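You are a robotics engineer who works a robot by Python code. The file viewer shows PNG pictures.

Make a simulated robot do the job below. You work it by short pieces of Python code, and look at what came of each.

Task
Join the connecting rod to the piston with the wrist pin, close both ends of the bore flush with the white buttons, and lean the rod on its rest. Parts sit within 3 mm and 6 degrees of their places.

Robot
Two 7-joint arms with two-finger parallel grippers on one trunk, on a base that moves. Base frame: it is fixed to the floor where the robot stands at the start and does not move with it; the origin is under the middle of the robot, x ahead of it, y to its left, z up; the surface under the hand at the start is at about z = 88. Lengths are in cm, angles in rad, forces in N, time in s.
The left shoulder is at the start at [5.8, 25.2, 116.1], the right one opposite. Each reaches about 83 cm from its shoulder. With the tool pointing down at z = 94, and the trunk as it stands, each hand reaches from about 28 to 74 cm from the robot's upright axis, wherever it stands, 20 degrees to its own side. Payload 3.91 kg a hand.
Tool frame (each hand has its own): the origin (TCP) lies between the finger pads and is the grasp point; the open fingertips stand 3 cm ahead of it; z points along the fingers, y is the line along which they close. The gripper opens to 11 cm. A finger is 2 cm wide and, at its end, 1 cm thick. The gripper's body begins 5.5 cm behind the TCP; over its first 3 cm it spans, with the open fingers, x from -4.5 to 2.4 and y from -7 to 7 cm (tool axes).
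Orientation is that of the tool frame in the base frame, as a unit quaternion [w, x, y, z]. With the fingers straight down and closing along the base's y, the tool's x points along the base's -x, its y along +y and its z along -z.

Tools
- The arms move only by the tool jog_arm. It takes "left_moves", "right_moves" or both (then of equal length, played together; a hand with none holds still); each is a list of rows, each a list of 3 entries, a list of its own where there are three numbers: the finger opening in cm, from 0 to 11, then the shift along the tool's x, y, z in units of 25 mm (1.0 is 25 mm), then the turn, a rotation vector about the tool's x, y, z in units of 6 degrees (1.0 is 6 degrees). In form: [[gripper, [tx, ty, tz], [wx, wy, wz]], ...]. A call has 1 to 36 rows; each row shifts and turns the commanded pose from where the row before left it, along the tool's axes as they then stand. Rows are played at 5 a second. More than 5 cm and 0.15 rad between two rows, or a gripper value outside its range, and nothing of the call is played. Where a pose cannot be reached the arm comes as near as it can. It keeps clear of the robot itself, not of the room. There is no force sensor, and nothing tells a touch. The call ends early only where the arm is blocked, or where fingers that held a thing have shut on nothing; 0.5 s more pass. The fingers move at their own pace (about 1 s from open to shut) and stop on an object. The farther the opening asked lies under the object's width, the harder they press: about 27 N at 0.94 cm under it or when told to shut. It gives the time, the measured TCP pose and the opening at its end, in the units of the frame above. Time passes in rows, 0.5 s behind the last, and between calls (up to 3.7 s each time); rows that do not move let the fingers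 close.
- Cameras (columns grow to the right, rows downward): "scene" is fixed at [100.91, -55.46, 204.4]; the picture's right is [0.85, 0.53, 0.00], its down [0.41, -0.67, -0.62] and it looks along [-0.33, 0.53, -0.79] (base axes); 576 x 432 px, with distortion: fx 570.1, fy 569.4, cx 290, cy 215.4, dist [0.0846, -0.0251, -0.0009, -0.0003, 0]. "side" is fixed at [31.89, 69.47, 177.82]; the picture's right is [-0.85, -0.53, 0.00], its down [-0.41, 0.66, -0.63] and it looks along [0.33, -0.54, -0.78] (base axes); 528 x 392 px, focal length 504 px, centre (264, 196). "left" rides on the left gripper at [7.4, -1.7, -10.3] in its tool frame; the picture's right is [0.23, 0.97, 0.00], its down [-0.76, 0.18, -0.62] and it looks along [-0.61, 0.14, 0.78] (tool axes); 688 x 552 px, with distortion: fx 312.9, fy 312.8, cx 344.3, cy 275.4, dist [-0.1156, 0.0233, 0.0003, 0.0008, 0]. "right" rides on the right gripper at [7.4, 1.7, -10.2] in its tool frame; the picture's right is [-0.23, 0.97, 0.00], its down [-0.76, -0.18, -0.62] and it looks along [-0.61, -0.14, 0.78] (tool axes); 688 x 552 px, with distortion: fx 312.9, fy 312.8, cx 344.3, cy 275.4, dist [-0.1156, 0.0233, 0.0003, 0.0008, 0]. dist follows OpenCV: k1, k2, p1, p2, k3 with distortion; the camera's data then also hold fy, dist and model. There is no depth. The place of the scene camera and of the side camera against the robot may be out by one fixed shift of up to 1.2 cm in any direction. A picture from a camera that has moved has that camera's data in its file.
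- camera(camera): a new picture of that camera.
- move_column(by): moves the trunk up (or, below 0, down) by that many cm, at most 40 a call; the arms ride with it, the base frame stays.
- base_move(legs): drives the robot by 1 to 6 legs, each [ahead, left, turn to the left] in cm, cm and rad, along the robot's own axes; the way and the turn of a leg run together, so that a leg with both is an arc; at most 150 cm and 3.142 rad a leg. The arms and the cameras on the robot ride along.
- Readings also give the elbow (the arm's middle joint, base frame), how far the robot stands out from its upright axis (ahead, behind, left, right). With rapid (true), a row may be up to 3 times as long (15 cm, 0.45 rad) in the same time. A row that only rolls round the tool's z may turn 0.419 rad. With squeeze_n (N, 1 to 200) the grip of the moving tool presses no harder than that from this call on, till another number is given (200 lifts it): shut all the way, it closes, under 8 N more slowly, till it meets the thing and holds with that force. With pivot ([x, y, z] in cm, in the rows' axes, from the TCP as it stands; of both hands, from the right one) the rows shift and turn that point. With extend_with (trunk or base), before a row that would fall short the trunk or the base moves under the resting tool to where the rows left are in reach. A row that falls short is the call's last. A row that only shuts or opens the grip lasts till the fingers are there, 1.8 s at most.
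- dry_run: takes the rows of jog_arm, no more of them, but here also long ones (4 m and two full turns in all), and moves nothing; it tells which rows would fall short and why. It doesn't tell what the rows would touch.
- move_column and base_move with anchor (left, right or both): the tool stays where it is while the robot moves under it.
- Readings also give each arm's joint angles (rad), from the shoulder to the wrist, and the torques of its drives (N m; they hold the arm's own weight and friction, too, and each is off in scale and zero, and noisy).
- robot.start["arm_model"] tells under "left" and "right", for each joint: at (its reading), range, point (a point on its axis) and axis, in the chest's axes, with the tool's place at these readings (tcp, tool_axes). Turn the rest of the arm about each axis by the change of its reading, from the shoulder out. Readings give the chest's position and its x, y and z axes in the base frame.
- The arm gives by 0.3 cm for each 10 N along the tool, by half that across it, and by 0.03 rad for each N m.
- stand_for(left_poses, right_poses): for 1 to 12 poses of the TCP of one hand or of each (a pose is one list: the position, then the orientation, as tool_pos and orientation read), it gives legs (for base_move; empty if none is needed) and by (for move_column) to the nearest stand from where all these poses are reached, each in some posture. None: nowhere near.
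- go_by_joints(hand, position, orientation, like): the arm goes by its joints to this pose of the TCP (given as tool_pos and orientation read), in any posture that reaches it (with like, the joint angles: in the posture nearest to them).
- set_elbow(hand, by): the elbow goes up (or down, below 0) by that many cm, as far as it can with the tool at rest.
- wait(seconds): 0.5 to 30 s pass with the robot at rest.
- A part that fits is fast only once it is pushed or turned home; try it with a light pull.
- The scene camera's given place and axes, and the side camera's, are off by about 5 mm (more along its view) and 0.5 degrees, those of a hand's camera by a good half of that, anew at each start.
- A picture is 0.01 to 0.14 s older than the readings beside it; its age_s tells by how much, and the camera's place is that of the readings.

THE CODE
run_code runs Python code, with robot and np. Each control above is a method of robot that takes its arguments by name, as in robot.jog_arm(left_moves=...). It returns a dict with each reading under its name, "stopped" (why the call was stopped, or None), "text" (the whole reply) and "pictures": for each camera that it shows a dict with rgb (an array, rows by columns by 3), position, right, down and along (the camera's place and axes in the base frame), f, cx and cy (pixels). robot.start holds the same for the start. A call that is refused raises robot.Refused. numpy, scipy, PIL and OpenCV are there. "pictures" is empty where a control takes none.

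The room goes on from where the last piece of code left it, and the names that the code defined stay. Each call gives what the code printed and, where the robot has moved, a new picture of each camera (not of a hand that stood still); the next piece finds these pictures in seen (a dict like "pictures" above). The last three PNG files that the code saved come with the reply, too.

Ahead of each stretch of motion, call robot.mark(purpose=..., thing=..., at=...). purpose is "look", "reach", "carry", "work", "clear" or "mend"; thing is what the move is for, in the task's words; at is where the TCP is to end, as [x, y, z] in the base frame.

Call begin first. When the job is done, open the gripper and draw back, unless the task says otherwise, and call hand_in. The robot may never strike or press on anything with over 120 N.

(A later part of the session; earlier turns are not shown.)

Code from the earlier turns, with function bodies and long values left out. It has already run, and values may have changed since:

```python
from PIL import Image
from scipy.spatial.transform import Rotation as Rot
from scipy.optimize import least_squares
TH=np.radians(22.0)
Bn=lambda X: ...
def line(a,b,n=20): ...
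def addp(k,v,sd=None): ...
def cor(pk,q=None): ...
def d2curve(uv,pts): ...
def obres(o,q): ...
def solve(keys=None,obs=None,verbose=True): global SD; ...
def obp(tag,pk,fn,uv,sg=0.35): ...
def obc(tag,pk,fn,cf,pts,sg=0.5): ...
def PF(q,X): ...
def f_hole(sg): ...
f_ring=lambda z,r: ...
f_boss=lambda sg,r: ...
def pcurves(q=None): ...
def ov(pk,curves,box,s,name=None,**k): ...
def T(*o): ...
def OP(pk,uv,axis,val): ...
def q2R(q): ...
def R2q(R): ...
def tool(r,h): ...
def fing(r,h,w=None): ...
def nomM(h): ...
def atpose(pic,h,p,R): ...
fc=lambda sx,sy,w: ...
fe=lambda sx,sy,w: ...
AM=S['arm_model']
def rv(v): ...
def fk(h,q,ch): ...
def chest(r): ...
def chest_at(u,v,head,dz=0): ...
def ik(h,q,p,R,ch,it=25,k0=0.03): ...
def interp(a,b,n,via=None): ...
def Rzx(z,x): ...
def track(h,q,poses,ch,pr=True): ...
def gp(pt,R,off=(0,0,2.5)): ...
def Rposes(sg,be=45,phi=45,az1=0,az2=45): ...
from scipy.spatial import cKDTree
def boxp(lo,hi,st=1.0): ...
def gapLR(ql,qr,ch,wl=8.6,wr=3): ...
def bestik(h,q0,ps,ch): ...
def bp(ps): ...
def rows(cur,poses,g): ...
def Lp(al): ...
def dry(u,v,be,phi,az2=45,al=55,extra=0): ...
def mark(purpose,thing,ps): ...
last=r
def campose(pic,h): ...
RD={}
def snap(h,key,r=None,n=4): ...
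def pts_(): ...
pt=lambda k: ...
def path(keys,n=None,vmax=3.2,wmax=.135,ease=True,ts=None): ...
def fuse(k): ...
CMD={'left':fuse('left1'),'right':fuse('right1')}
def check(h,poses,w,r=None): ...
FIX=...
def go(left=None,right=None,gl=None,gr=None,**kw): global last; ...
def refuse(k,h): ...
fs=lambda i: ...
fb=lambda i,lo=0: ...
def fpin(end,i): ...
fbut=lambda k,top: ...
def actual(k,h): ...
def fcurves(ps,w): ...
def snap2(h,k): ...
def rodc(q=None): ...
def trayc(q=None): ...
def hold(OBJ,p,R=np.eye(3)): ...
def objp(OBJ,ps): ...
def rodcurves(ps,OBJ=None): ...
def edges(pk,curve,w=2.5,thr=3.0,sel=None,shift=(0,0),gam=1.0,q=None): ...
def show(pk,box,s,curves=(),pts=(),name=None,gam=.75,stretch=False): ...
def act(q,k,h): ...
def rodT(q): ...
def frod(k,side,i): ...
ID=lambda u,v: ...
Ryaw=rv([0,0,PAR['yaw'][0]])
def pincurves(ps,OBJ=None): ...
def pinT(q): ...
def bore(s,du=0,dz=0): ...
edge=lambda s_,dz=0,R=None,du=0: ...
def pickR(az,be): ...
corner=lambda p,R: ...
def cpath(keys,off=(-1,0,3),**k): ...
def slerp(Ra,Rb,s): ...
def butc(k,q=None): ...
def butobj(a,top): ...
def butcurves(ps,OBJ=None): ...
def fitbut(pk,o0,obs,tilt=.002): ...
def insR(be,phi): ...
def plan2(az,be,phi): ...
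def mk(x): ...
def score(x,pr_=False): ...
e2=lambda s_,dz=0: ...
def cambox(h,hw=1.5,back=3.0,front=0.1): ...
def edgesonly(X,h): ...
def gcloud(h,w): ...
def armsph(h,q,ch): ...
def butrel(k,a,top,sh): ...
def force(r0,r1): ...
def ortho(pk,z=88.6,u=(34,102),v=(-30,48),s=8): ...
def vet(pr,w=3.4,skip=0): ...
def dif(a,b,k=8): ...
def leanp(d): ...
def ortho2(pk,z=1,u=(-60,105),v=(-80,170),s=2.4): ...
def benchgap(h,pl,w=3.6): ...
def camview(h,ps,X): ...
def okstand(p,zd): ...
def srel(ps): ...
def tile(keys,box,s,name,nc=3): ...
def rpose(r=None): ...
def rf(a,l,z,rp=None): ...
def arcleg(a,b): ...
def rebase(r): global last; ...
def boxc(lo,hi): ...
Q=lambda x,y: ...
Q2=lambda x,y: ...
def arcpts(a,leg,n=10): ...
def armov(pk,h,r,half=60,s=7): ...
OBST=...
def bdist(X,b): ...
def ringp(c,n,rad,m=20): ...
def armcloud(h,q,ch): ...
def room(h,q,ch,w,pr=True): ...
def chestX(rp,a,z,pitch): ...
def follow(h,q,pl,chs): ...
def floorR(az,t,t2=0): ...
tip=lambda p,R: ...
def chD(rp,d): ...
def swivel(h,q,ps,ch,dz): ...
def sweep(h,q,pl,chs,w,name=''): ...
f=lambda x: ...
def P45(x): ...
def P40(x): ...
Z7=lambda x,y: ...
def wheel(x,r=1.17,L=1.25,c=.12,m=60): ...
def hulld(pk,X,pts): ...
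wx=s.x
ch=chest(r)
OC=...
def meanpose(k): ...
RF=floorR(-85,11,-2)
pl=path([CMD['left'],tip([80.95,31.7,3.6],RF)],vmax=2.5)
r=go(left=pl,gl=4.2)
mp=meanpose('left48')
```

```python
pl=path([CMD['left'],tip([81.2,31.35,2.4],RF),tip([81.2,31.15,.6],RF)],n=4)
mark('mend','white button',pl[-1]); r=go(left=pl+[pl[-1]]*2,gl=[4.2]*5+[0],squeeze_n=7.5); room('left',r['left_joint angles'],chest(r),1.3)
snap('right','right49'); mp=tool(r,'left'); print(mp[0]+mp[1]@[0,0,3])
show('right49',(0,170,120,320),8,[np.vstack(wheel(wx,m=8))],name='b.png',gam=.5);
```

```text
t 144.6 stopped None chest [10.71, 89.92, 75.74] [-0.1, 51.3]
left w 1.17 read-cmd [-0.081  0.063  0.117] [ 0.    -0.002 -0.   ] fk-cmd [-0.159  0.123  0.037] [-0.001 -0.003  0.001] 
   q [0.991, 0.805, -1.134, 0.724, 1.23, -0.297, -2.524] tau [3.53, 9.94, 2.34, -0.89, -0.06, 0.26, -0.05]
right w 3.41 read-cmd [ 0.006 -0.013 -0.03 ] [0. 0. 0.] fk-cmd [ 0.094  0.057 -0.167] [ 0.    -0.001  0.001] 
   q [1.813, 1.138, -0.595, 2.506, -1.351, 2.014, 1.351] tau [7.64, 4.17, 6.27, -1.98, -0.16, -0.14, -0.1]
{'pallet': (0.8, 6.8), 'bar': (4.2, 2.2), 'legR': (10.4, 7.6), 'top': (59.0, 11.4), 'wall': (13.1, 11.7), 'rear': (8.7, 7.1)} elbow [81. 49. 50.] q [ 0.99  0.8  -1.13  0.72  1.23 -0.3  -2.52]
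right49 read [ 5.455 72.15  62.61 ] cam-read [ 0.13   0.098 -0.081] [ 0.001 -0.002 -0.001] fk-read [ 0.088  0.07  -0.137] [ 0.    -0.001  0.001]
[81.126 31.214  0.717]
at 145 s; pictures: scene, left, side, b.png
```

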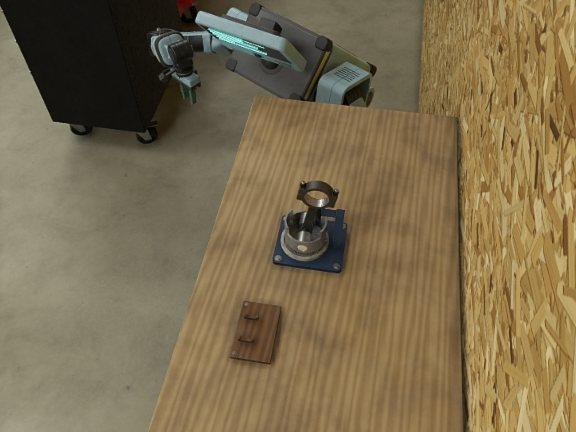

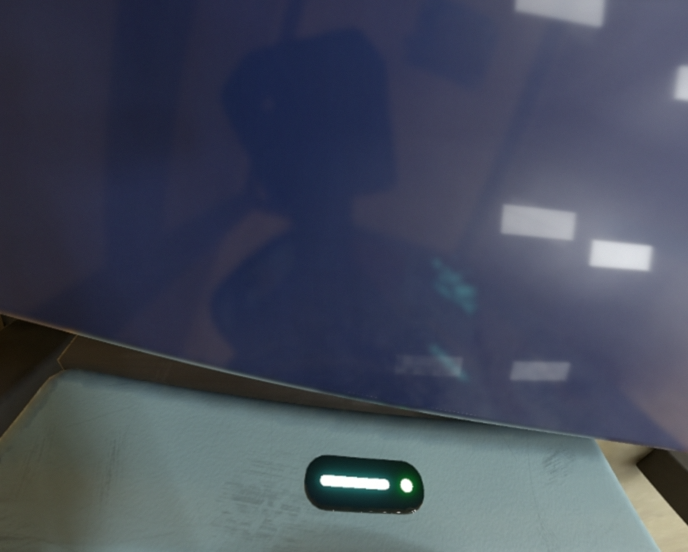

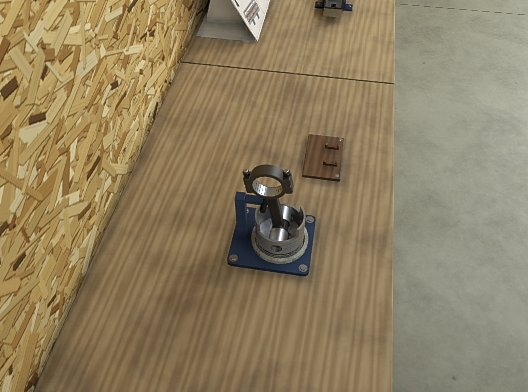

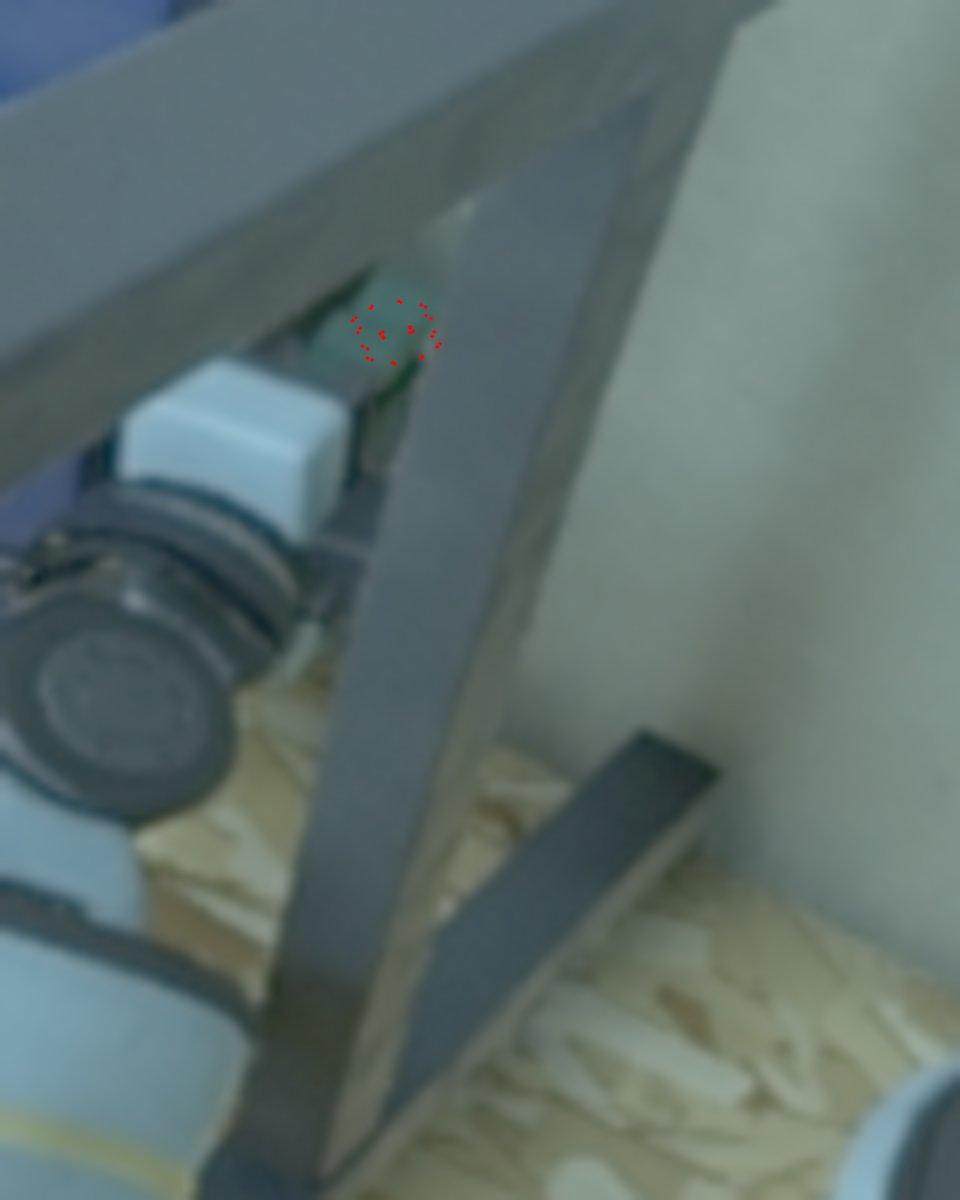

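```python
R=floorR(-88,9); ch=chest(last)
pl=path([CMD['left'],tip([79,31.8,3.5],RF),tip([66,32.6,12],R),tip([60,36.5,23.5],R),tip([58,44,27],floorR(-88,15)),tip([58,50,28],floorR(-88,22))],vmax=2.8)
q=sweep('left',last['left_joint angles'],pl,[ch]*99,1.2,'out'); t=robot.dry_run(left_moves=rows(CMD['left'],pl,0))['text']; print(len(pl),t)
q=last['left_joint angles']; m=99
for ps in pl[2:]:
    q,e=ik('left',q,*ps,ch); m=min(m,min(min(v) for v in room('left',q,ch,1.2,False).values()))
print(m)
if t.startswith('every') and m>1.1:
    mark('mend','white button',pl[-1]); r=go(left=pl,gl=0,squeeze_n=20); room('left',r['left_joint angles'],chest(r),1.2)
    snap('left','left50'); show('left50',(290,180,400,290),8,name='a.png',gam=.6)
```

```text
out err 0.000 {'pallet': [0.9, 7.6], 'bar': [3.2, 1.8], 'legF': [7.4, 9.3], 'legR': [10.7, 2.4], 'top': [31.6, 7.9], 'wall': [13.5, 5.9], 'rear': [9.1, 6.3]} elbow [87. 50. 55.] [ 0.88  1.04 -1.25  2.45 -0.03 -1.58 -1.19]
19 every row is in reach
1.6
t 148.8 stopped None chest [10.71, 89.91, 75.73] [-0.1, 51.3]
left w 1.17 read-cmd [-0.117  0.071 -0.082] [-0.002  0.001  0.003] fk-cmd [-0.164  0.108 -0.089] [-0.003  0.002  0.004] 
   q [0.796, 1.011, -1.152, 2.442, -0.052, -1.58, -1.237] tau [1.1, 5.99, 2.05, 7.32, -0.37, -0.15, -0.09]
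right w 3.41 read-cmd [ 0.006 -0.013 -0.04 ] [-0.001 -0.002 -0.   ] fk-cmd [ 0.09   0.047 -0.177] [ 0.    -0.001  0.001] 
   q [1.813, 1.138, -0.595, 2.506, -1.351, 2.014, 1.351] tau [7.73, 4.53, 6.38, -1.63, -0.12, -0.11, -0.1]
{'bar': (6.9, 21.8), 'legF': (8.9, 13.0), 'legR': (32.0, 4.2), 'top': (31.6, 11.1), 'wall': (36.1, 5.9), 'rear': (32.8, 9.6)} elbow [87. 51. 54.] q [ 0.8   1.01 -1.15  2.44 -0.05 -1.58 -1.24]
left50 read [57.883 51.195 30.7  ] cam-read [-0.075  0.034  0.009] [0.    0.002 0.001] fk-read [-0.047  0.037 -0.007] [-0.002  0.001  0.001]
at 149 s; pictures: scene, left, side, a.png
```

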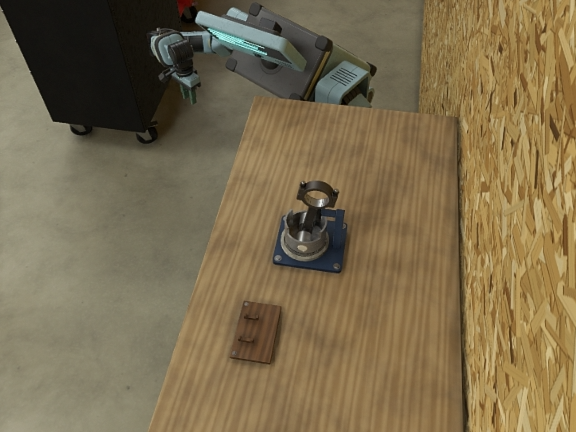

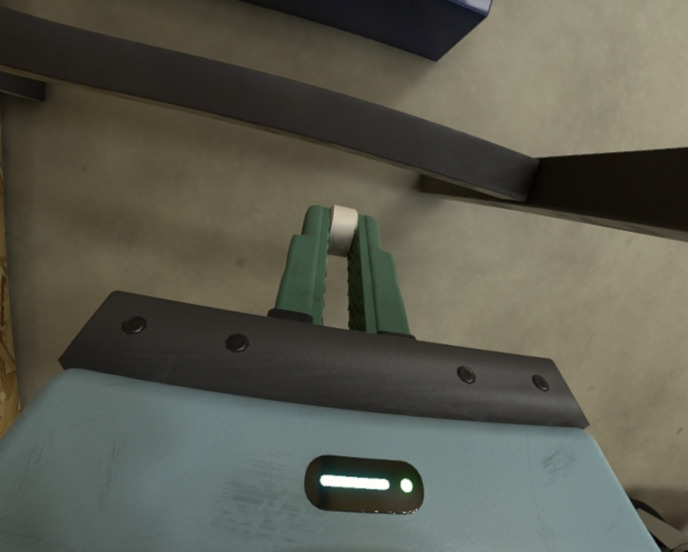

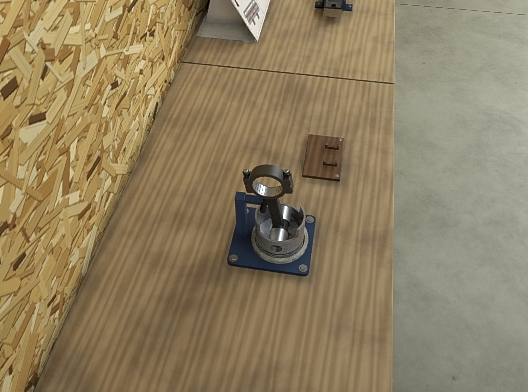

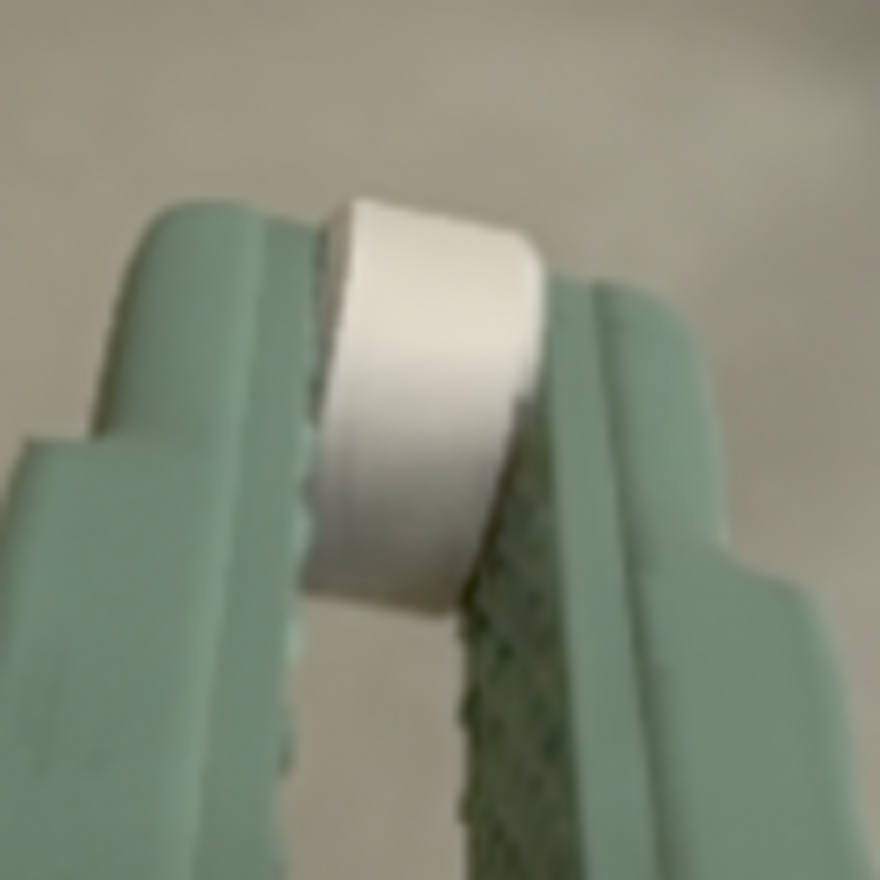

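```python
def wheelT(x,r=1.17,L=1.22,c=.12,m=60):
    a=np.array([0,1.,0]); C0=np.array([x[0],x[2],x[1]]); return [ringp(C0+a*s,a,rr,m) for s,rr in((-L/2,r-c),(-L/2+c,r),(L/2-c,r),(L/2,r-c))]
S50=np.array([(335,218),(365,198),(440,214),(515,230),(538,252),(320,593),(380,603),(435,612)])/8+[290,180]
s=least_squares(lambda x:hulld('left50T',np.vstack(wheelT([x[0],x[1],x[2]])),S50),[0,2.5,0]); print(s.x,s.fun.round(2)); WT=s.x
s=least_squares(lambda x:hulld('left50T',np.vstack(wheelT([x[0],x[1],0],r=x[2])),S50),[0,2.5,1.17]); print(s.x,s.fun.round(2))
show('left50T',(310,190,385,265),12,wheelT(WT),name='a.png',gam=.7)
wheelC=np.array([56.5,-21,89.22])
L1=gp(wheelC,pickR(-90,1e-3),(0,0,2.5)); R1=gp(wheelC+[.1,0,0],pickR(0,1e-3),(-1,0,2.5)); R2=gp(bore(5.05,0,0),insR(89.99,45),(-1,0,2.5)); L2=gp(bore(5,1.1,-.2),pickR(-90,73),(1,0,3)); R3=gp(bore(-5,0,0),pickR(90,60),(1,0,3))
print(R2[1],np.round(FIX.data.min(0),1),np.round(FIX.data.max(0),1))
for st in((16,16,0),(15,6,0),(14,4,.15),(14,0,.384),(12,8,.384)):
    ch=chest_at(*st); print(st)
    for nm,h,ps,q0 in(('L1','left',L1,[1.6,1,-1.3,1.5,1,-1.4,-1]),('L2','left',L2,[1.4,1,-1.3,1.5,1,-1,-1]),('R1','right',R1,[1.8,1.1,-1.2,1.9,-1.3,1.6,1.2]),('R2','right',R2,[1.8,1.1,-1.2,1.9,-1.3,1.2,0]),('R3','right',R3,[1.8,1.1,-1.2,1.9,-1.3,1.2,0])):
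        q,e,m=bestik(h,q0,ps,ch); print('  ',nm,np.round(q,2),round(e,3),round(m,2),np.round(fk(h,q,ch)[2][3]))
```

```text
[0.094 2.673 0.037] [-0.01  0.01  0.01  0.   -0.02  0.18  0.   -0.18]
[0.271 2.364 1.141] [-0.26  0.07  0.06  0.06 -0.17  0.18  0.   -0.18]
[[-0.007  0.707  0.707]
 [ 1.     0.005  0.005]
 [-0.     0.707 -0.707]] [ 57.  -12.6  89. ] [ 70.6  -2.6 102.3]
(16, 16, 0)
   L1 [ 1.96 -0.36 -1.7   0.91  1.57 -1.42 -3.  ] 3.832 0.0 [ 53.  13. 114.]
   L2 [ 1.7   0.79 -1.77  1.94 -0.15 -0.04 -1.76] 0.001 0.57 [ 61.  48. 108.]
   R1 [ 2.05  0.64 -1.81  1.67 -1.55  1.37  0.64] 0.0 0.64 [ 32. -37. 117.]
   R2 [ 2.09  0.35 -1.91  2.12 -2.5   1.22  0.09] 0.003 0.37 [ 38. -30. 118.]
   R3 [ 1.78  0.61 -1.6   1.19 -0.6   1.29 -1.65] 0.0 0.72 [ 32. -36. 110.]
(15, 6, 0)
   L1 [ 1.97 -0.08 -1.7   1.26  1.58 -1.44 -2.99] 0.017 0.02 [ 58.  10. 115.]
   L2 [ 1.33  1.08 -1.35  2.05 -0.97  0.24 -1.09] 0.003 0.47 [ 54.  47. 105.]
   R1 [ 2.06  0.43 -1.81  1.69 -1.54  1.35  0.86] 0.0 0.65 [ 36. -42. 117.]
   R2 [ 2.09  0.04 -1.89  1.96 -2.42  1.31  0.2 ] 0.002 0.44 [ 42. -31. 118.]
   R3 [ 1.71  0.5  -1.5   1.33 -0.75  1.12 -1.45] 0.0 0.89 [ 33. -43. 108.]
(14, 4, 0.15)
   L1 [ 1.98 -0.19 -1.72  1.24  1.57 -1.42 -3.  ] 2.305 0.0 [ 55.  11. 115.]
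   L2 [ 1.46  0.91 -1.43  1.89 -0.82  0.35 -1.24] 0.001 0.62 [ 50.  46. 105.]
   R1 [ 2.06  0.59 -1.81  1.82 -1.57  1.36  0.99] 0.0 0.65 [ 38. -44. 117.]
   R2 [ 2.13  0.11 -1.93  2.01 -2.4   1.36  0.32] 0.002 0.46 [ 46. -30. 119.]
   R3 [ 1.64  0.69 -1.42  1.5  -0.82  1.03 -1.35] 0.0 0.98 [ 35. -46. 107.]
(14, 0, 0.384)
   L1 [ 1.85 -0.4  -1.57  1.02  1.43 -1.55  3.  ] 0.441 0.0 [ 49.   9. 112.]
   L2 [ 1.5   0.66 -1.42  1.68 -0.78  0.57 -1.31] 0.0 0.83 [ 45.  43. 103.]
   R1 [ 2.06  0.84 -1.81  2.05 -1.63  1.38  1.21] 0.001 0.46 [ 44. -48. 117.]
   R2 [ 2.2   0.19 -2.01  2.12 -2.35  1.47  0.52] 0.002 0.39 [ 53. -29. 121.]
   R3 [ 1.42  0.98 -1.19  1.8  -0.98  0.9  -1.17] 0.001 0.72 [ 38. -51. 105.]
(12, 8, 0.384)
   L1 [ 1.86 -0.4  -1.57  1.02  1.42 -1.44  3.  ] 7.609 0.0 [ 47.  17. 112.]
   L2 [ 1.56  0.43 -1.48  1.52 -0.8   0.5  -1.26] 0.0 0.83 [ 47.  44. 103.]
   R1 [ 2.04  1.02 -1.78  1.98 -1.62  1.4   0.96] 0.001 0.54 [ 38. -44. 116.]
   R2 [ 2.16  0.48 -2.01  2.23 -2.46  1.41  0.37] 0.003 0.29 [ 48. -30. 120.]
   R3 [ 1.33  1.04 -1.04  1.63 -0.89  1.11 -1.34] 0.0 0.89 [ 34. -45. 105.]
at 149 s; pictures: a.png
```

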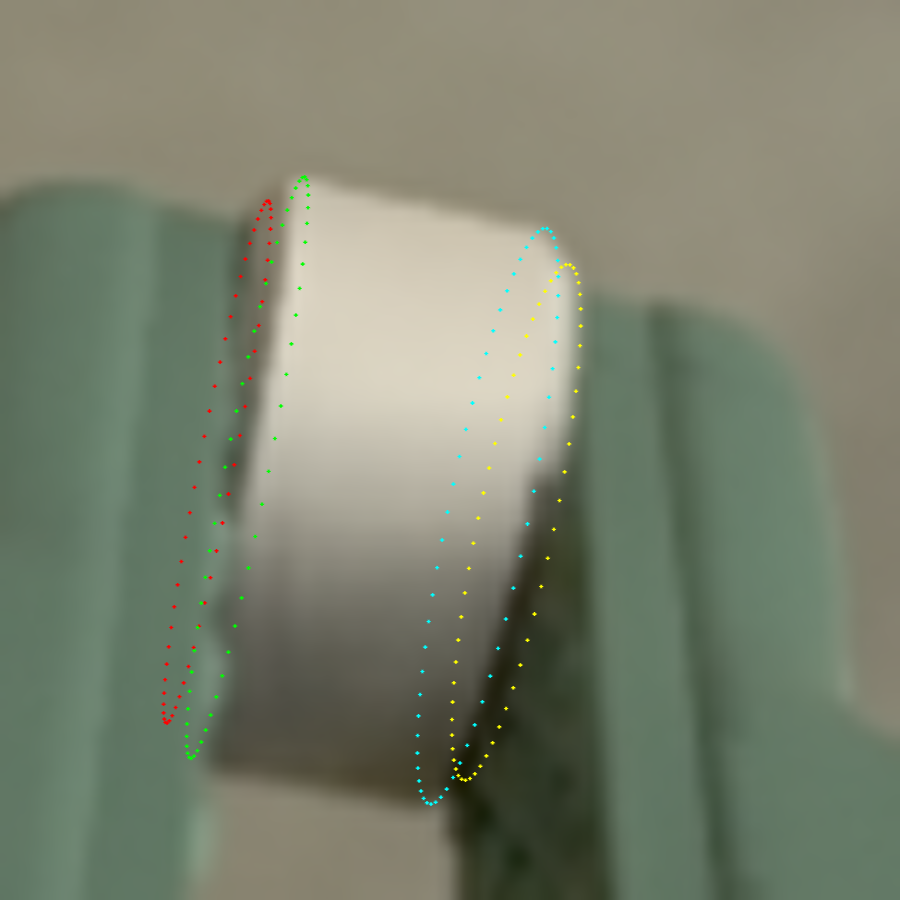

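```python
wheelC=np.array([57,8,89.21]); WT=np.array([.19,0,2.5])
L1=gp(wheelC,pickR(-90,20),WT); R1=gp(wheelC+[.05,0,0],pickR(0,1e-3),(-1,0,2.5))
for st in((16,16,0),(14,14,0),(13,12,.15)):
    ch=chest_at(*st); print(st)
    for nm,h,ps,q0 in(('L1','left',L1,[1.6,1,-1.3,1.5,1,-1.4,-1]),('L2','left',L2,[1.4,1,-1.3,1.5,1,-1,-1]),('R1','right',R1,[1.8,1.1,-1.2,1.9,-1.3,1.6,1.2]),('R2','right',R2,[1.8,1.1,-1.2,1.9,-1.3,1.2,0])):
        q,e,m=bestik(h,q0,ps,ch); print('  ',nm,np.round(q,2),round(e,3),round(m,2),np.round(fk(h,q,ch)[2][3]))
a=rpose(); b=(49,104,a[2]); dd=np.r_[b[0]-a[0],b[1]-a[1],0]
mark('mend','white button',(CMD['left'][0]+dd,None)); r=robot.base_move(legs=[arcleg(a,b)]); rebase(r)
if not r['stopped']:
    mark('mend','white button',(CMD['left'][0]+[0,0,40],None)); r=robot.move_column(by=40); rebase(r); room('left',r['left_joint angles'],chest(r),1.2)
```

```text
(16, 16, 0)
   L1 [ 2.2   0.66 -2.02  2.19  1.37 -0.89 -2.75] 0.004 0.26 [ 63.  44. 120.]
   L2 [ 1.7   0.79 -1.77  1.94 -0.15 -0.04 -1.76] 0.001 0.57 [ 61.  48. 108.]
   R1 [ 2.01 -0.01 -1.75  1.57 -1.55  1.39  1.19] 0.001 0.39 [ 44. -19. 116.]
   R2 [ 2.09  0.35 -1.91  2.12 -2.5   1.22  0.09] 0.003 0.37 [ 38. -30. 118.]
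(14, 14, 0)
   L1 [ 2.24  0.72 -2.07  2.18  1.42 -0.85 -2.85] 0.009 0.15 [ 61.  44. 121.]
   L2 [ 1.42  0.84 -1.39  1.91 -1.44  0.22 -0.6 ] 0.001 0.6 [ 57.  49. 103.]
   R1 [ 1.99 -0.09 -1.72  1.44 -1.56  1.42  1.14] 0.002 0.31 [ 43. -18. 115.]
   R2 [ 2.09  0.27 -1.91  2.03 -2.46  1.2   0.09] 0.002 0.4 [ 38. -30. 118.]
(13, 12, 0.15)
   L1 [ 2.31  0.53 -2.15  2.06  1.57 -0.73 -3.  ] 0.453 0.0 [ 56.  43. 124.]
   L2 [ 1.5   0.68 -1.44  1.76 -1.07  0.31 -0.96] 0.0 0.75 [ 53.  47. 103.]
   R1 [ 2.02  0.03 -1.76  1.52 -1.54  1.39  1.25] 0.001 0.43 [ 46. -20. 116.]
   R2 [ 2.12  0.36 -1.95  2.11 -2.47  1.28  0.2 ] 0.002 0.39 [ 42. -30. 119.]
150.3 None robot [ 49.206 104.118  -2.104] out [49.8, 30.9, 59.1, 62.2] chest [42.191 91.8   75.65 ] [-0.1145, -0.7292, 0.6746] [-0.1, 51.3]
left [56.499 63.866 30.76 ] elbow [85.972 63.886 54.32 ] [0.796, 1.012, -1.152, 2.442, -0.049, -1.578, -1.239] 1.17
right [ 4.205 84.832 62.54 ] elbow [-12.54  106.654  67.82 ] [1.81, 1.143, -0.59, 2.51, -1.353, 2.009, 1.347] 3.41
155.7 None robot [ 49.197 104.176  -2.104] out [49.9, 29.0, 57.9, 60.2] chest [ 47.111 100.241 114.86 ] [-0.0695, -0.4427, 0.894] [-40.1, 11.3]
left [56.443 63.996 70.63 ] elbow [86.919 68.098 92.7  ] [0.635, 0.937, -1.052, 2.302, 0.194, -1.569, -1.377] 1.17
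right [  4.207  84.81  102.4  ] elbow [ -8.377 109.75  108.37 ] [1.632, 1.023, -0.826, 2.192, -1.504, 2.011, 1.155] 3.41
{'wall': (37.5, 6.8)} elbow [87. 68. 93.] q [ 0.64  0.94 -1.05  2.3   0.19 -1.57 -1.38]
at 156 s; pictures: scene, right, left, side
```

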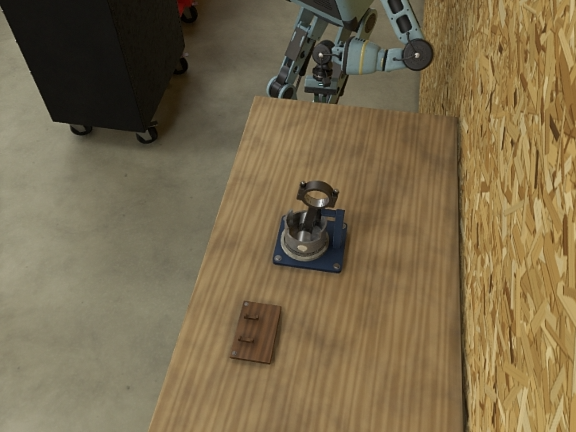

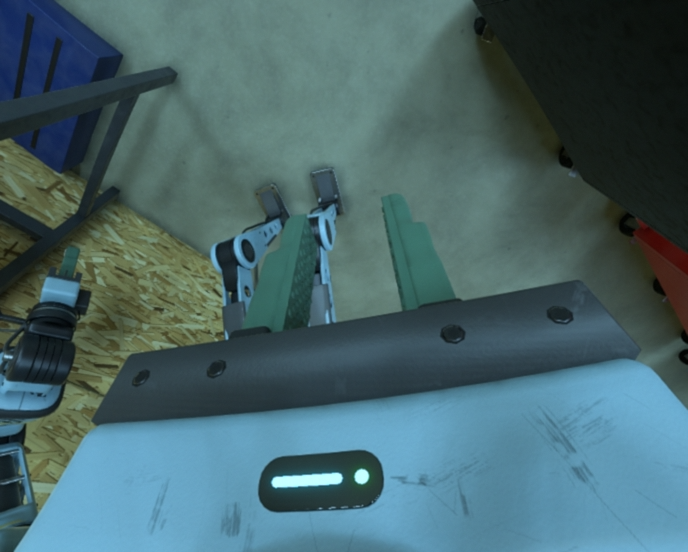

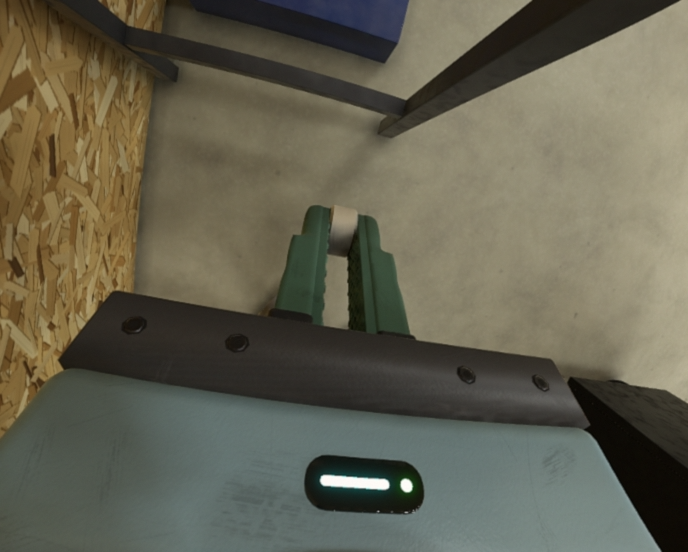

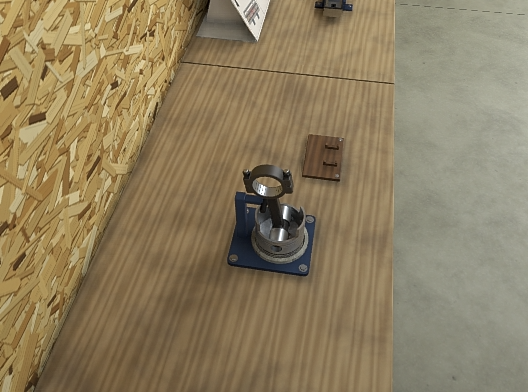

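```python
a=rpose(); b=(8,78,-TH); leg=arcleg(a,b); print(leg)
for p in arcpts(a,leg,6): print(np.round(p,1),[np.round(rf(*q,0,tuple(p))[:2]) for q in((12,58),(36,27),(24,-60),(-29,20),(-29,-20))])
mark('carry','white button',(rf(31,27,71,b),None)); r=robot.base_move(legs=[leg]); rebase(r)
a=rpose(); off=np.array([a[0]-16,a[1]-16,0])
LC=gp(np.array([57,20,100])+off,pickR(-88,35),WT); pl=path([CMD['left'],LC],vmax=4); check('left',pl,1.2); print(len(pl),benchgap('left',pl,1.2),robot.dry_run(left_moves=rows(CMD['left'],pl,0))['text'])
```

```text
[13.123482818757665, -53.812397949215566, 1.7199999999999998]
[ 49.2 104.2  -2.1] [array([93., 64.]), array([54., 59.]), array([-15., 114.]), array([ 81., 119.]), array([ 47., 139.])]
[ 40.1 105.6  -1.8] [array([93., 80.]), array([58., 64.]), array([-24.,  97.]), array([ 67., 129.]), array([ 28., 139.])]
[ 31.  104.3  -1.5] [array([89., 95.]), array([59., 69.]), array([-28.,  78.]), array([ 50., 134.]), array([ 10., 132.])]
[ 22.6 100.5  -1.2] [array([ 81., 108.]), array([60., 75.]), array([-27.,  59.]), array([ 32., 134.]), array([ -6., 122.])]
[15.6 94.5 -1. ] [array([ 70., 118.]), array([58., 81.]), array([-20.,  40.]), array([ 15., 130.]), array([-17., 107.])]
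[10.6 86.8 -0.7] [array([ 56., 125.]), array([56., 86.]), array([-8., 25.]), array([  0., 121.]), array([-25.,  89.])]
[ 8.  78.  -0.4] [array([ 41., 127.]), array([51., 90.]), array([ 8., 13.]), array([-11., 107.]), array([-26.,  70.])]
160.8 None robot [ 8.24  78.456 -0.402] out [49.9, 29.0, 57.8, 60.3] chest [ 12.412  76.609 114.75 ] [0.4484, -0.008, 0.8938] [-40.2, 11.3]
left [47.175 90.789 70.72 ] elbow [ 38.77  120.544  92.64 ] [0.637, 0.939, -1.051, 2.306, 0.195, -1.571, -1.377] 1.17
right [ 33.683  36.36  102.42 ] elbow [ 10.767  20.456 108.13 ] [1.634, 1.023, -0.824, 2.194, -1.503, 2.011, 1.155] 3.41
left umax 54.9 zmin 68.5 jmarg 0.00 fixture 85.0 [ 1.39  1.31 -0.71  2.51  1.66 -1.22 -3.  ]
14 36.400972872255245 left hand would fall short: row 4, 5, 6, 7, 8, 9, 10, 11, 12, 13, 14 (row 4: joint 4 at its end (1 is at the shoulder); short by 0.8 cm and 0.035 rad; the last pose is in reach with the trunk moved by -5.0 cm; with extend_with the robot looks for a place from which the rows are in reach)
at 161 s; pictures: scene, right, left, side
```

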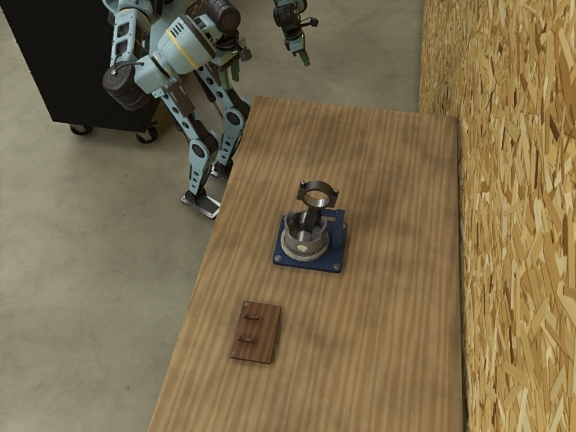

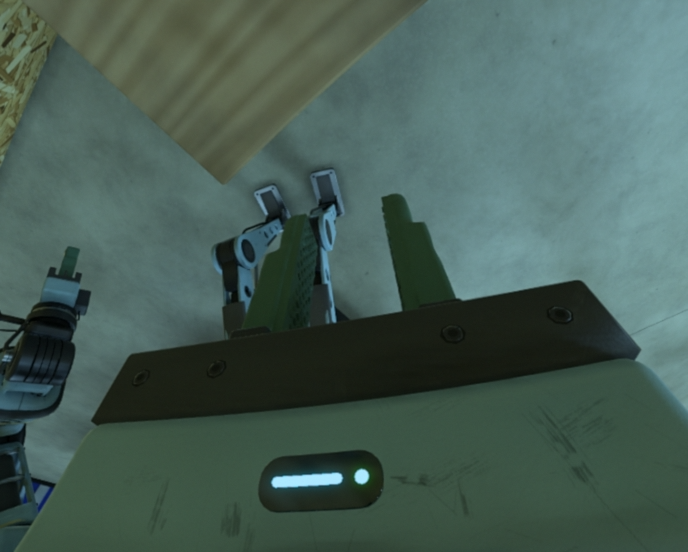

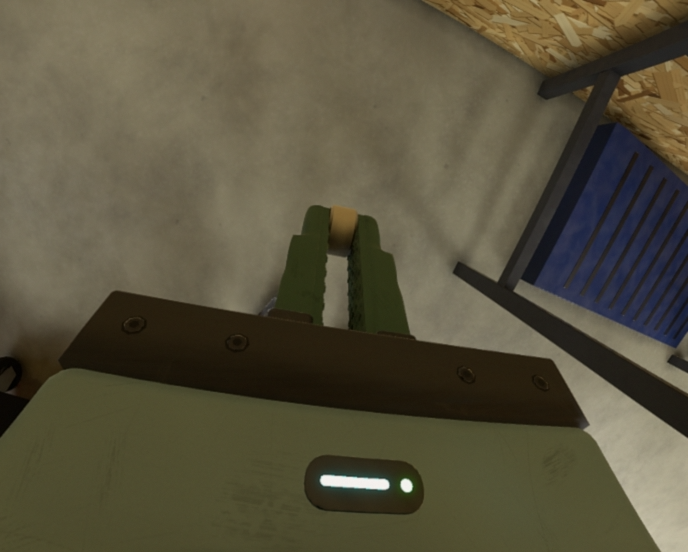

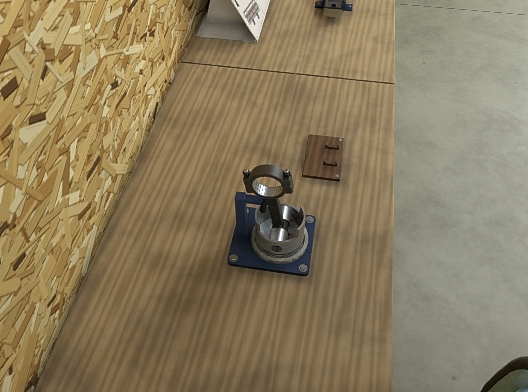

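```python
a=rpose(); chn=chest(last)
def moved(st):
    Rz=rv([0,0,st[2]-a[2]]); f=lambda p:np.array([st[0],st[1],0])+Rz@(p-[a[0],a[1],0]); g=lambda p:np.array([a[0],a[1],0])+Rz.T@(p-[st[0],st[1],0])
    return (lambda ps:(f(ps[0]),Rz@ps[1])),(lambda ps:(g(ps[0]),Rz.T@ps[1]))
ROD=np.vstack([ringp(np.array([64.5,-7.6+s,107.3]),[0,1,0],4.3,30) for s in(-1.4,0,1.4)]+[line([62+d,-7.6+s,95],[64+d,-7.6+s,104],10) for d in(-1.2,1.2) for s in(-1,1)])
FIX2=cKDTree(np.vstack([FIX.data,ROD]))
def sim(h,q,pl,ch,w,nm):
    rg=np.array(AM[h]['range']); mm=9; em=0; zm=999; dm=99; qs=[]
    for p,R in pl:
        q,e=ik(h,q,p,R,ch); em=max(em,e); mm=min(mm,np.minimum(q-rg[:,0],rg[:,1]-q).min()); c=armcloud(h,q,ch); g=gcloud(h,w); g=g[g[:,2]<-4.4]@R.T+p; X=np.vstack([c,g]); zm=min(zm,X[:,2].min()); dm=min(dm,FIX2.query(X)[0].min()); qs.append(q)
    print(nm,len(pl),'err %.3f marg %.2f zmin %.1f fix %.1f'%(em,mm,zm,dm),np.round(q,2),np.round(fk(h,q,ch)[2][3])); return qs
for st,az in(((15,14,-TH),-72),((13,14,-TH),-72)):
    fw,bw=moved(st); ch=fw(chn); print(st,az)
    LC=gp([56,16,99],pickR(az,45),WT); L1=gp(wheelC,pickR(az,45),WT)
    s0=fw(CMD['left']); mid=(s0[0]*.5+LC[0]*.5+[5,-2,0],slerp(s0[1],LC[1],.5))
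    pl=path([s0,mid,LC],vmax=4); q=sim('left',last['left_joint angles'],pl,ch,1.2,'lift')[-1]
    p2=path([LC,L1]); q=sim('left',q,p2,ch,1.2,'set')[-1]
    LW=gp([62,20,96],pickR(-88,68),(1,0,3)); p3=path([L1,LW]); q=sim('left',q,p3,ch,1.2,'wait')[-1]; p4=path([LW,L2]); q=sim('left',q,p4,ch,0,'push')[-1]
    print(robot.dry_run(left_moves=rows(CMD['left'],[bw(p) for p in pl+p2+p3+p4][:36],0))['text'])
    R1=gp(wheelC,pickR(az+90,1e-3),(-1,0,2.5)); qr=sim('right',last['right_joint angles'],path([fw(CMD['right']),(np.array([45,-2,100]),R1[1]),(R1[0]+[-1,0,4],R1[1]),R1]),ch,3.6,'pick')[-1]
    qr=sim('right',qr,path([R1,(R2[0]+[0,3,0],R2[1]),R2]),ch,2.3,'ins')[-1]; print(gapLR(q,qr,ch,0,2.3))
```

```text
(15, 14, np.float64(-0.3839724354387525)) -72
lift 12 err 0.252 marg 0.00 zmin 75.4 fix 19.7 [ 1.39  1.36 -0.88  2.51  1.24 -0.98 -2.69] [ 50.  62. 110.]
set 4 err 0.200 marg 0.00 zmin 91.9 fix 15.4 [ 1.31  0.98 -1.17  2.47  0.75 -1.04 -2.56] [ 55.  53. 101.]
wait 6 err 1.610 marg 0.00 zmin 92.1 fix 16.6 [ 1.23  1.59 -1.15  2.24  2.65 -0.44 -3.  ] [ 45.  65. 113.]
push 8 err 1.520 marg 0.00 zmin 82.0 fix 7.0 [ 1.79  0.86 -1.76  2.    1.09 -0.02 -2.98] [ 60.  48. 107.]
left hand would fall short: row 7, 8, 9, 10, 11, 12 (row 7: joint 4 at its end (1 is at the shoulder); short by 3.1 cm and 0.14 rad; another posture of the arm reaches the last pose; with extend_with the robot looks for a place from which the rows are in reach)
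pick 18 err 0.000 marg 0.03 zmin 96.2 fix 2.4 [ 2.06 -0.08 -1.7   1.51 -1.53  1.45  0.89] [ 44. -19. 114.]
ins 16 err 0.000 marg 0.31 zmin 94.6 fix 2.0 [ 2.22  0.27 -1.93  2.1  -2.41  1.21  0.15] [ 39. -30. 119.]
(np.float64(0.16444652839462284), np.float64(10.205078976659475))
(13, 14, np.float64(-0.3839724354387525)) -72
lift 12 err 0.131 marg 0.00 zmin 75.4 fix 20.0 [ 1.41  1.34 -0.89  2.51  1.28 -0.98 -2.75] [ 49.  61. 110.]
set 4 err 0.083 marg 0.00 zmin 91.9 fix 15.4 [ 1.33  0.99 -1.17  2.41  0.81 -0.99 -2.62] [ 53.  53. 102.]
wait 6 err 1.297 marg 0.00 zmin 81.0 fix 16.6 [ 0.42  0.68  0.27  2.17  1.71 -1.3  -3.  ] [38. 54. 88.]
push 8 err 0.886 marg 0.00 zmin 78.1 fix 7.0 [ 1.28  0.81 -1.1   1.93  1.56 -0.41 -3.  ] [54. 48. 98.]
left hand would fall short: row 7, 8, 9, 10, 11, 12 (row 7: joint 4 at its end (1 is at the shoulder); short by 0.9 cm and 0.035 rad; another posture of the arm reaches the last pose; with extend_with the robot looks for a place from which the rows are in reach)
pick 18 err 0.000 marg 0.03 zmin 96.2 fix 2.8 [ 2.06 -0.11 -1.69  1.41 -1.53  1.45  0.82] [ 42. -18. 114.]
ins 16 err 0.000 marg 0.28 zmin 94.6 fix 2.0 [ 2.21  0.26 -1.92  2.03 -2.39  1.17  0.1 ] [ 38. -29. 118.]
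(np.float64(0.2716182757249217), np.float64(10.198141838362272))
at 161 s; pictures: scene, side
```

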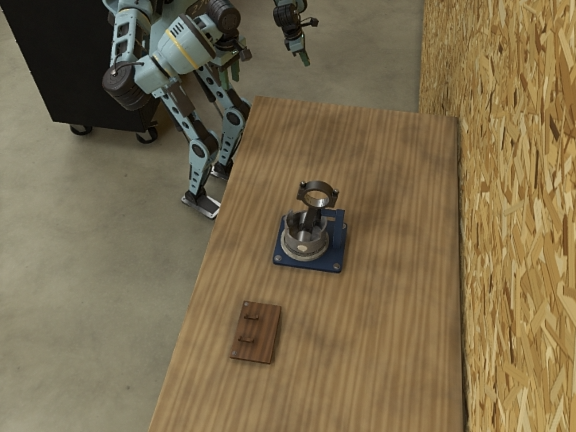

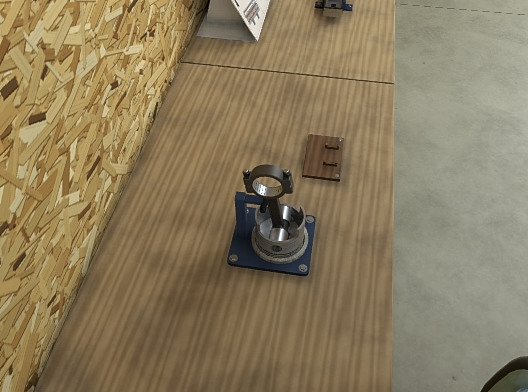

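```python
L2=gp(bore(5,1.3,-.35),Ryaw@pickR(-90,74),(1,0,3)); R2=gp(bore(5.05,0,0),insR(89.99,45),(-1,0,2.6))
for st,az in(((12,4,-.15),-80),((12,2,0),-80),((13,5,-.25),-80),((14,6,-.1),-85)):
    fw,bw=moved(st); ch=fw(chn); print(st,az)
    LC=gp([56,13,98],pickR(az,42),WT); L1=gp(wheelC,pickR(az,42),WT)
    qc,e,m=bestik('left',[1.8,.9,-1.6,2,-1.6,.9,0],LC,ch); print(np.round(qc,2),e,m)
    p2=path([LC,L1]); q=sim('left',qc,p2,ch,1.2,'set')[-1]
    LW=gp([63,21,95],pickR(-90,68),(1,0,3)); p3=path([L1,LW]); q=qw=sim('left',q,p3,ch,1.2,'wait')[-1]; p4=path([LW,L2]); q=sim('left',q,p4,ch,0,'push')[-1]
    R1=gp(wheelC,pickR(az+90,1e-3),(-1,0,2.6)); s0=fw(CMD['right']); print(s0[0]); qr=sim('right',last['right_joint angles'],path([s0,(np.array([46,-4,100]),R1[1]),(R1[0]+[-1,0,4],R1[1]),R1]),ch,3.6,'pick')[-1]; print(gapLR(qw,qr,ch,0,3.6))
    qr=sim('right',qr,path([R1,(R2[0]+[0,3,0],R2[1]),R2]),ch,2.3,'ins')[-1]; print(gapLR(q,qr,ch,0,2.3))
```

```text
(12, 4, -0.15) -80
[ 1.71  1.19 -1.21  2.31 -1.49  0.97 -0.18] 0.003993904054956182 0.20536887788478397
set 3 err 0.000 marg 0.22 zmin 92.4 fix 14.9 [ 1.57  1.   -1.33  2.21 -1.8   0.86 -0.09] [ 44.  51. 105.]
wait 7 err 0.000 marg 0.31 zmin 92.5 fix 16.0 [ 1.3   1.27 -1.03  1.79 -0.62  0.95 -1.44] [ 37.  57. 107.]
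push 9 err 0.000 marg 0.66 zmin 89.9 fix 7.1 [ 1.43  0.75 -1.25  1.78 -0.99  0.52 -1.09] [ 47.  45. 100.]
[ 47.135 -30.424 102.42 ]
pick 18 err 0.000 marg 0.03 zmin 96.3 fix 0.9 [ 2.06 -0.09 -1.69  1.39 -1.52  1.45  1.16] [ 48. -21. 114.]
(np.float64(7.567532754414099), np.float64(15.548844414342653))
ins 17 err 0.000 marg 0.27 zmin 94.7 fix 1.2 [ 2.28  0.18 -1.97  2.05 -2.32  1.34  0.36] [ 46. -30. 121.]
(np.float64(0.4070606621914887), np.float64(10.515018156633122))
(12, 2, 0) -80
[ 1.8   1.01 -1.29  2.17 -1.43  1.   -0.3 ] 0.0018496154581318844 0.3396268440132477
set 3 err 0.000 marg 0.36 zmin 92.4 fix 14.9 [ 1.66  0.84 -1.41  2.08 -1.69  0.87 -0.24] [ 41.  50. 105.]
wait 7 err 0.000 marg 0.45 zmin 92.5 fix 16.0 [ 1.41  1.03 -1.06  1.62 -0.73  1.09 -1.38] [ 35.  54. 104.]
push 9 err 0.000 marg 0.82 zmin 89.9 fix 7.1 [ 1.45  0.57 -1.23  1.63 -0.99  0.66 -1.14] [43. 43. 98.]
[ 51.885 -26.787 102.42 ]
pick 17 err 0.000 marg 0.04 zmin 96.3 fix 0.7 [ 2.05  0.05 -1.68  1.52 -1.55  1.46  1.29] [ 52. -22. 114.]
(np.float64(7.567488426082685), np.float64(15.549419787315863))
ins 17 err 0.000 marg 0.37 zmin 94.7 fix 0.9 [ 2.31  0.27 -2.01  2.14 -2.31  1.41  0.47] [ 50. -29. 121.]
(np.float64(0.4070493677216892), np.float64(10.515107883602653))
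(13, 5, -0.25) -80
[ 1.59  1.33 -1.09  2.43 -1.53  0.95 -0.1 ] 0.007857748408993009 0.08779685170908369
set 3 err 0.000 marg 0.11 zmin 92.4 fix 14.9 [ 1.45  1.13 -1.23  2.33 -1.89  0.86  0.01] [ 47.  52. 105.]
wait 7 err 0.000 marg 0.20 zmin 92.5 fix 16.0 [ 1.2   1.47 -1.04  1.91 -0.47  0.84 -1.57] [ 38.  58. 111.]
push 9 err 0.000 marg 0.54 zmin 89.9 fix 7.1 [ 1.41  0.9  -1.28  1.91 -1.    0.4  -1.06] [ 50.  47. 101.]
[ 44.523 -32.759 102.42 ]
pick 19 err 0.000 marg 0.03 zmin 96.3 fix 1.5 [ 2.07 -0.19 -1.7   1.35 -1.51  1.45  1.1 ] [ 46. -20. 114.]
(np.float64(7.5675763587895135), np.float64(15.548614499176864))
ins 17 err 0.000 marg 0.18 zmin 94.7 fix 1.8 [ 2.26  0.11 -1.95  2.01 -2.33  1.3   0.31] [ 44. -30. 120.]
(np.float64(0.40708121380247664), np.float64(10.514944940260822))
(14, 6, -0.1) -85
[ 1.77  1.06 -1.27  2.29 -1.48  0.99 -0.21] 0.0035358195964416074 0.22654356234683082
set 3 err 0.000 marg 0.25 zmin 92.4 fix 14.7 [ 1.63  0.88 -1.4   2.18 -1.76  0.87 -0.15] [ 47.  52. 105.]
wait 6 err 0.000 marg 0.34 zmin 92.5 fix 16.1 [ 1.34  1.2  -1.07  1.85 -0.7   0.9  -1.36] [ 38.  59. 106.]
push 9 err 0.000 marg 0.63 zmin 89.9 fix 7.1 [ 1.46  0.66 -1.3   1.78 -1.08  0.48 -1.  ] [48. 46. 99.]
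[ 50.811 -26.625 102.42 ]
pick 17 err 0.000 marg 0.04 zmin 96.3 fix 0.6 [ 2.06  0.05 -1.69  1.6  -1.55  1.46  1.36] [ 51. -22. 114.]
(np.float64(7.602101018404707), np.float64(15.600442544304624))
ins 18 err 0.000 marg 0.32 zmin 94.7 fix 0.9 [ 2.3   0.28 -2.    2.2  -2.35  1.39  0.43] [ 49. -30. 121.]
(np.float64(0.40698568357320386), np.float64(10.514732269510482))
at 161 s; pictures: none, as the robot has not moved
```

```python
st=(12,4,-.15); az=-70; fw,bw=moved(st); ch=fw(chn); wheelC=np.array([53,9,89.21])
LC=gp([53.5,10,97],pickR(az,38),WT); L1=gp(wheelC,pickR(az,38),WT)
qc,e,m=bestik('left',[1.8,.9,-1.6,2,-1.6,.9,0],LC,ch); print(np.round(qc,2),e,m)
p2=path([LC,L1]); q=sim('left',qc,p2,ch,1.2,'set')[-1]
LW=gp([63,21,95],pickR(-90,68),(1,0,3)); p3=path([L1,LW]); q=qw=sim('left',q,p3,ch,1.2,'wait')[-1]; p4=path([LW,L2]); q=sim('left',q,p4,ch,0,'push')[-1]
R1=gp(wheelC,pickR(az+90,1e-3),(-1,0,2.6)); s0=fw(CMD['right']); qr=sim('right',last['right_joint angles'],path([s0,(np.array([46,-6,100]),slerp(s0[1],R1[1],.7)),(R1[0]+[-1,0,4],R1[1]),R1]),ch,3.6,'pick')[-1]; print(gapLR(qw,qr,ch,0,3.6))
qr=sim('right',qr,cpath([R1,(R2[0]+[-3,5,0],slerp(R1[1],R2[1],.85)),(R2[0]+[0,1.5,0],R2[1]),R2]),ch,2.3,'ins')[-1]; print(gapLR(q,qr,ch,0,2.3)); print(FIX2.query(armcloud('right',qr,ch))[0].min(),FIX2.query(gcloud('right',2.3)[gcloud('right',2.3)[:,2]<-4.4]@R2[1].T+R2[0])[0].min())
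q0=np.array(last['left_joint angles'])
for t in np.linspace(0,1,7):
    qq=q0+(qc-q0)*t; print(np.round(fk('left',qq,chn)[0]),np.round(gapLR(qq,last['right_joint angles'],chn,1.2,3.4)),min(min(v) for v in room('left',qq,chn,1.2,False).values()))
```

```text
[ 1.82  1.08 -1.33  2.45 -1.8   1.04  0.33] 0.008954160380461006 0.06365520479697118
set 3 err 0.000 marg 0.06 zmin 93.0 fix 16.9 [ 1.63  1.04 -1.43  2.42 -2.09  0.95  0.36] [ 44.  52. 107.]
wait 7 err 0.000 marg 0.11 zmin 93.0 fix 17.8 [ 1.41  1.29 -1.17  1.79 -0.56  0.93 -1.49] [ 37.  57. 108.]
push 9 err 0.000 marg 0.66 zmin 89.9 fix 7.1 [ 1.5   0.77 -1.34  1.78 -0.89  0.47 -1.16] [ 48.  45. 101.]
pick 18 err 0.000 marg 0.03 zmin 96.3 fix 3.3 [ 2.07 -0.1  -1.69  1.53 -1.53  1.45  1.12] [ 48. -21. 114.]
(np.float64(9.748023020695047), np.float64(16.034480504867084))
ins 15 err 0.000 marg 0.27 zmin 94.7 fix 2.1 [ 2.31  0.17 -2.    2.05 -2.31  1.31  0.38] [ 46. -30. 122.]
(np.float64(0.40690181116311325), np.float64(10.515361294080005))
6.586455187134823 2.081822908460387
[47. 91. 71.] [49. 47.] 37.7
[56. 80. 81.] [43. 45.] 30.6
[56. 72. 94.] [36. 42.] 23.2
[ 50.  68. 103.] [27. 32.] 23.2
[ 44.  68. 104.] [25. 29.] 23.7
[ 43.  71. 101.] [28. 34.] 24.1
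[50. 76. 99.] [35. 38.] 27.8
at 161 s; pictures: none, as the robot has not moved
```

```python
az=-78; wheelC=np.array([53.5,8.5,89.21])
LC=gp([54,9.5,96.5],pickR(az,38),WT); L1=gp(wheelC,pickR(az,38),WT)
qc,e,m=bestik('left',[1.8,.9,-1.6,2,-1.6,.9,0],LC,ch); print(np.round(qc,2),e,m)
tg=bp(bw(LC)); mark('carry','white button',bw(LC))
r=robot.go_by_joints(hand='left',position=tg[:3],orientation=tg[3:],like=[float(x) for x in qc]); rebase(r)
a=rpose(); b=(3,38,-.3); legs=[arcleg(a,b),arcleg(b,st)]; print(legs); chn=chest(last)
for p in arcpts(a,legs[0],4)+arcpts(b,legs[1],6)[1:]:
    f_,_=moved(p); c_=f_(chn); o=[]
    for h in('left','right'):
        pp,RR=f_(CMD[h]); X=np.vstack([armcloud(h,last[h+'_joint angles'],c_),gcloud(h,3)@RR.T+pp]); o+=[FIX2.query(X)[0].min(),X[:,2].min()]
    print(np.round(p,1),np.round(o,1))
```

```text
[ 1.8   1.06 -1.32  2.37 -1.68  1.02  0.09] 0.005716326485170676 0.14222329812786594
Traceback (most recent call last):
  File "code125", line 5, in <module>
    r=robot.go_by_joints(hand='left',position=tg[:3],orientation=tg[3:],like=[float(x) for x in qc]); rebase(r)
Refused: it found no way there; nothing moved
at 161 s; pictures: scene, side
```

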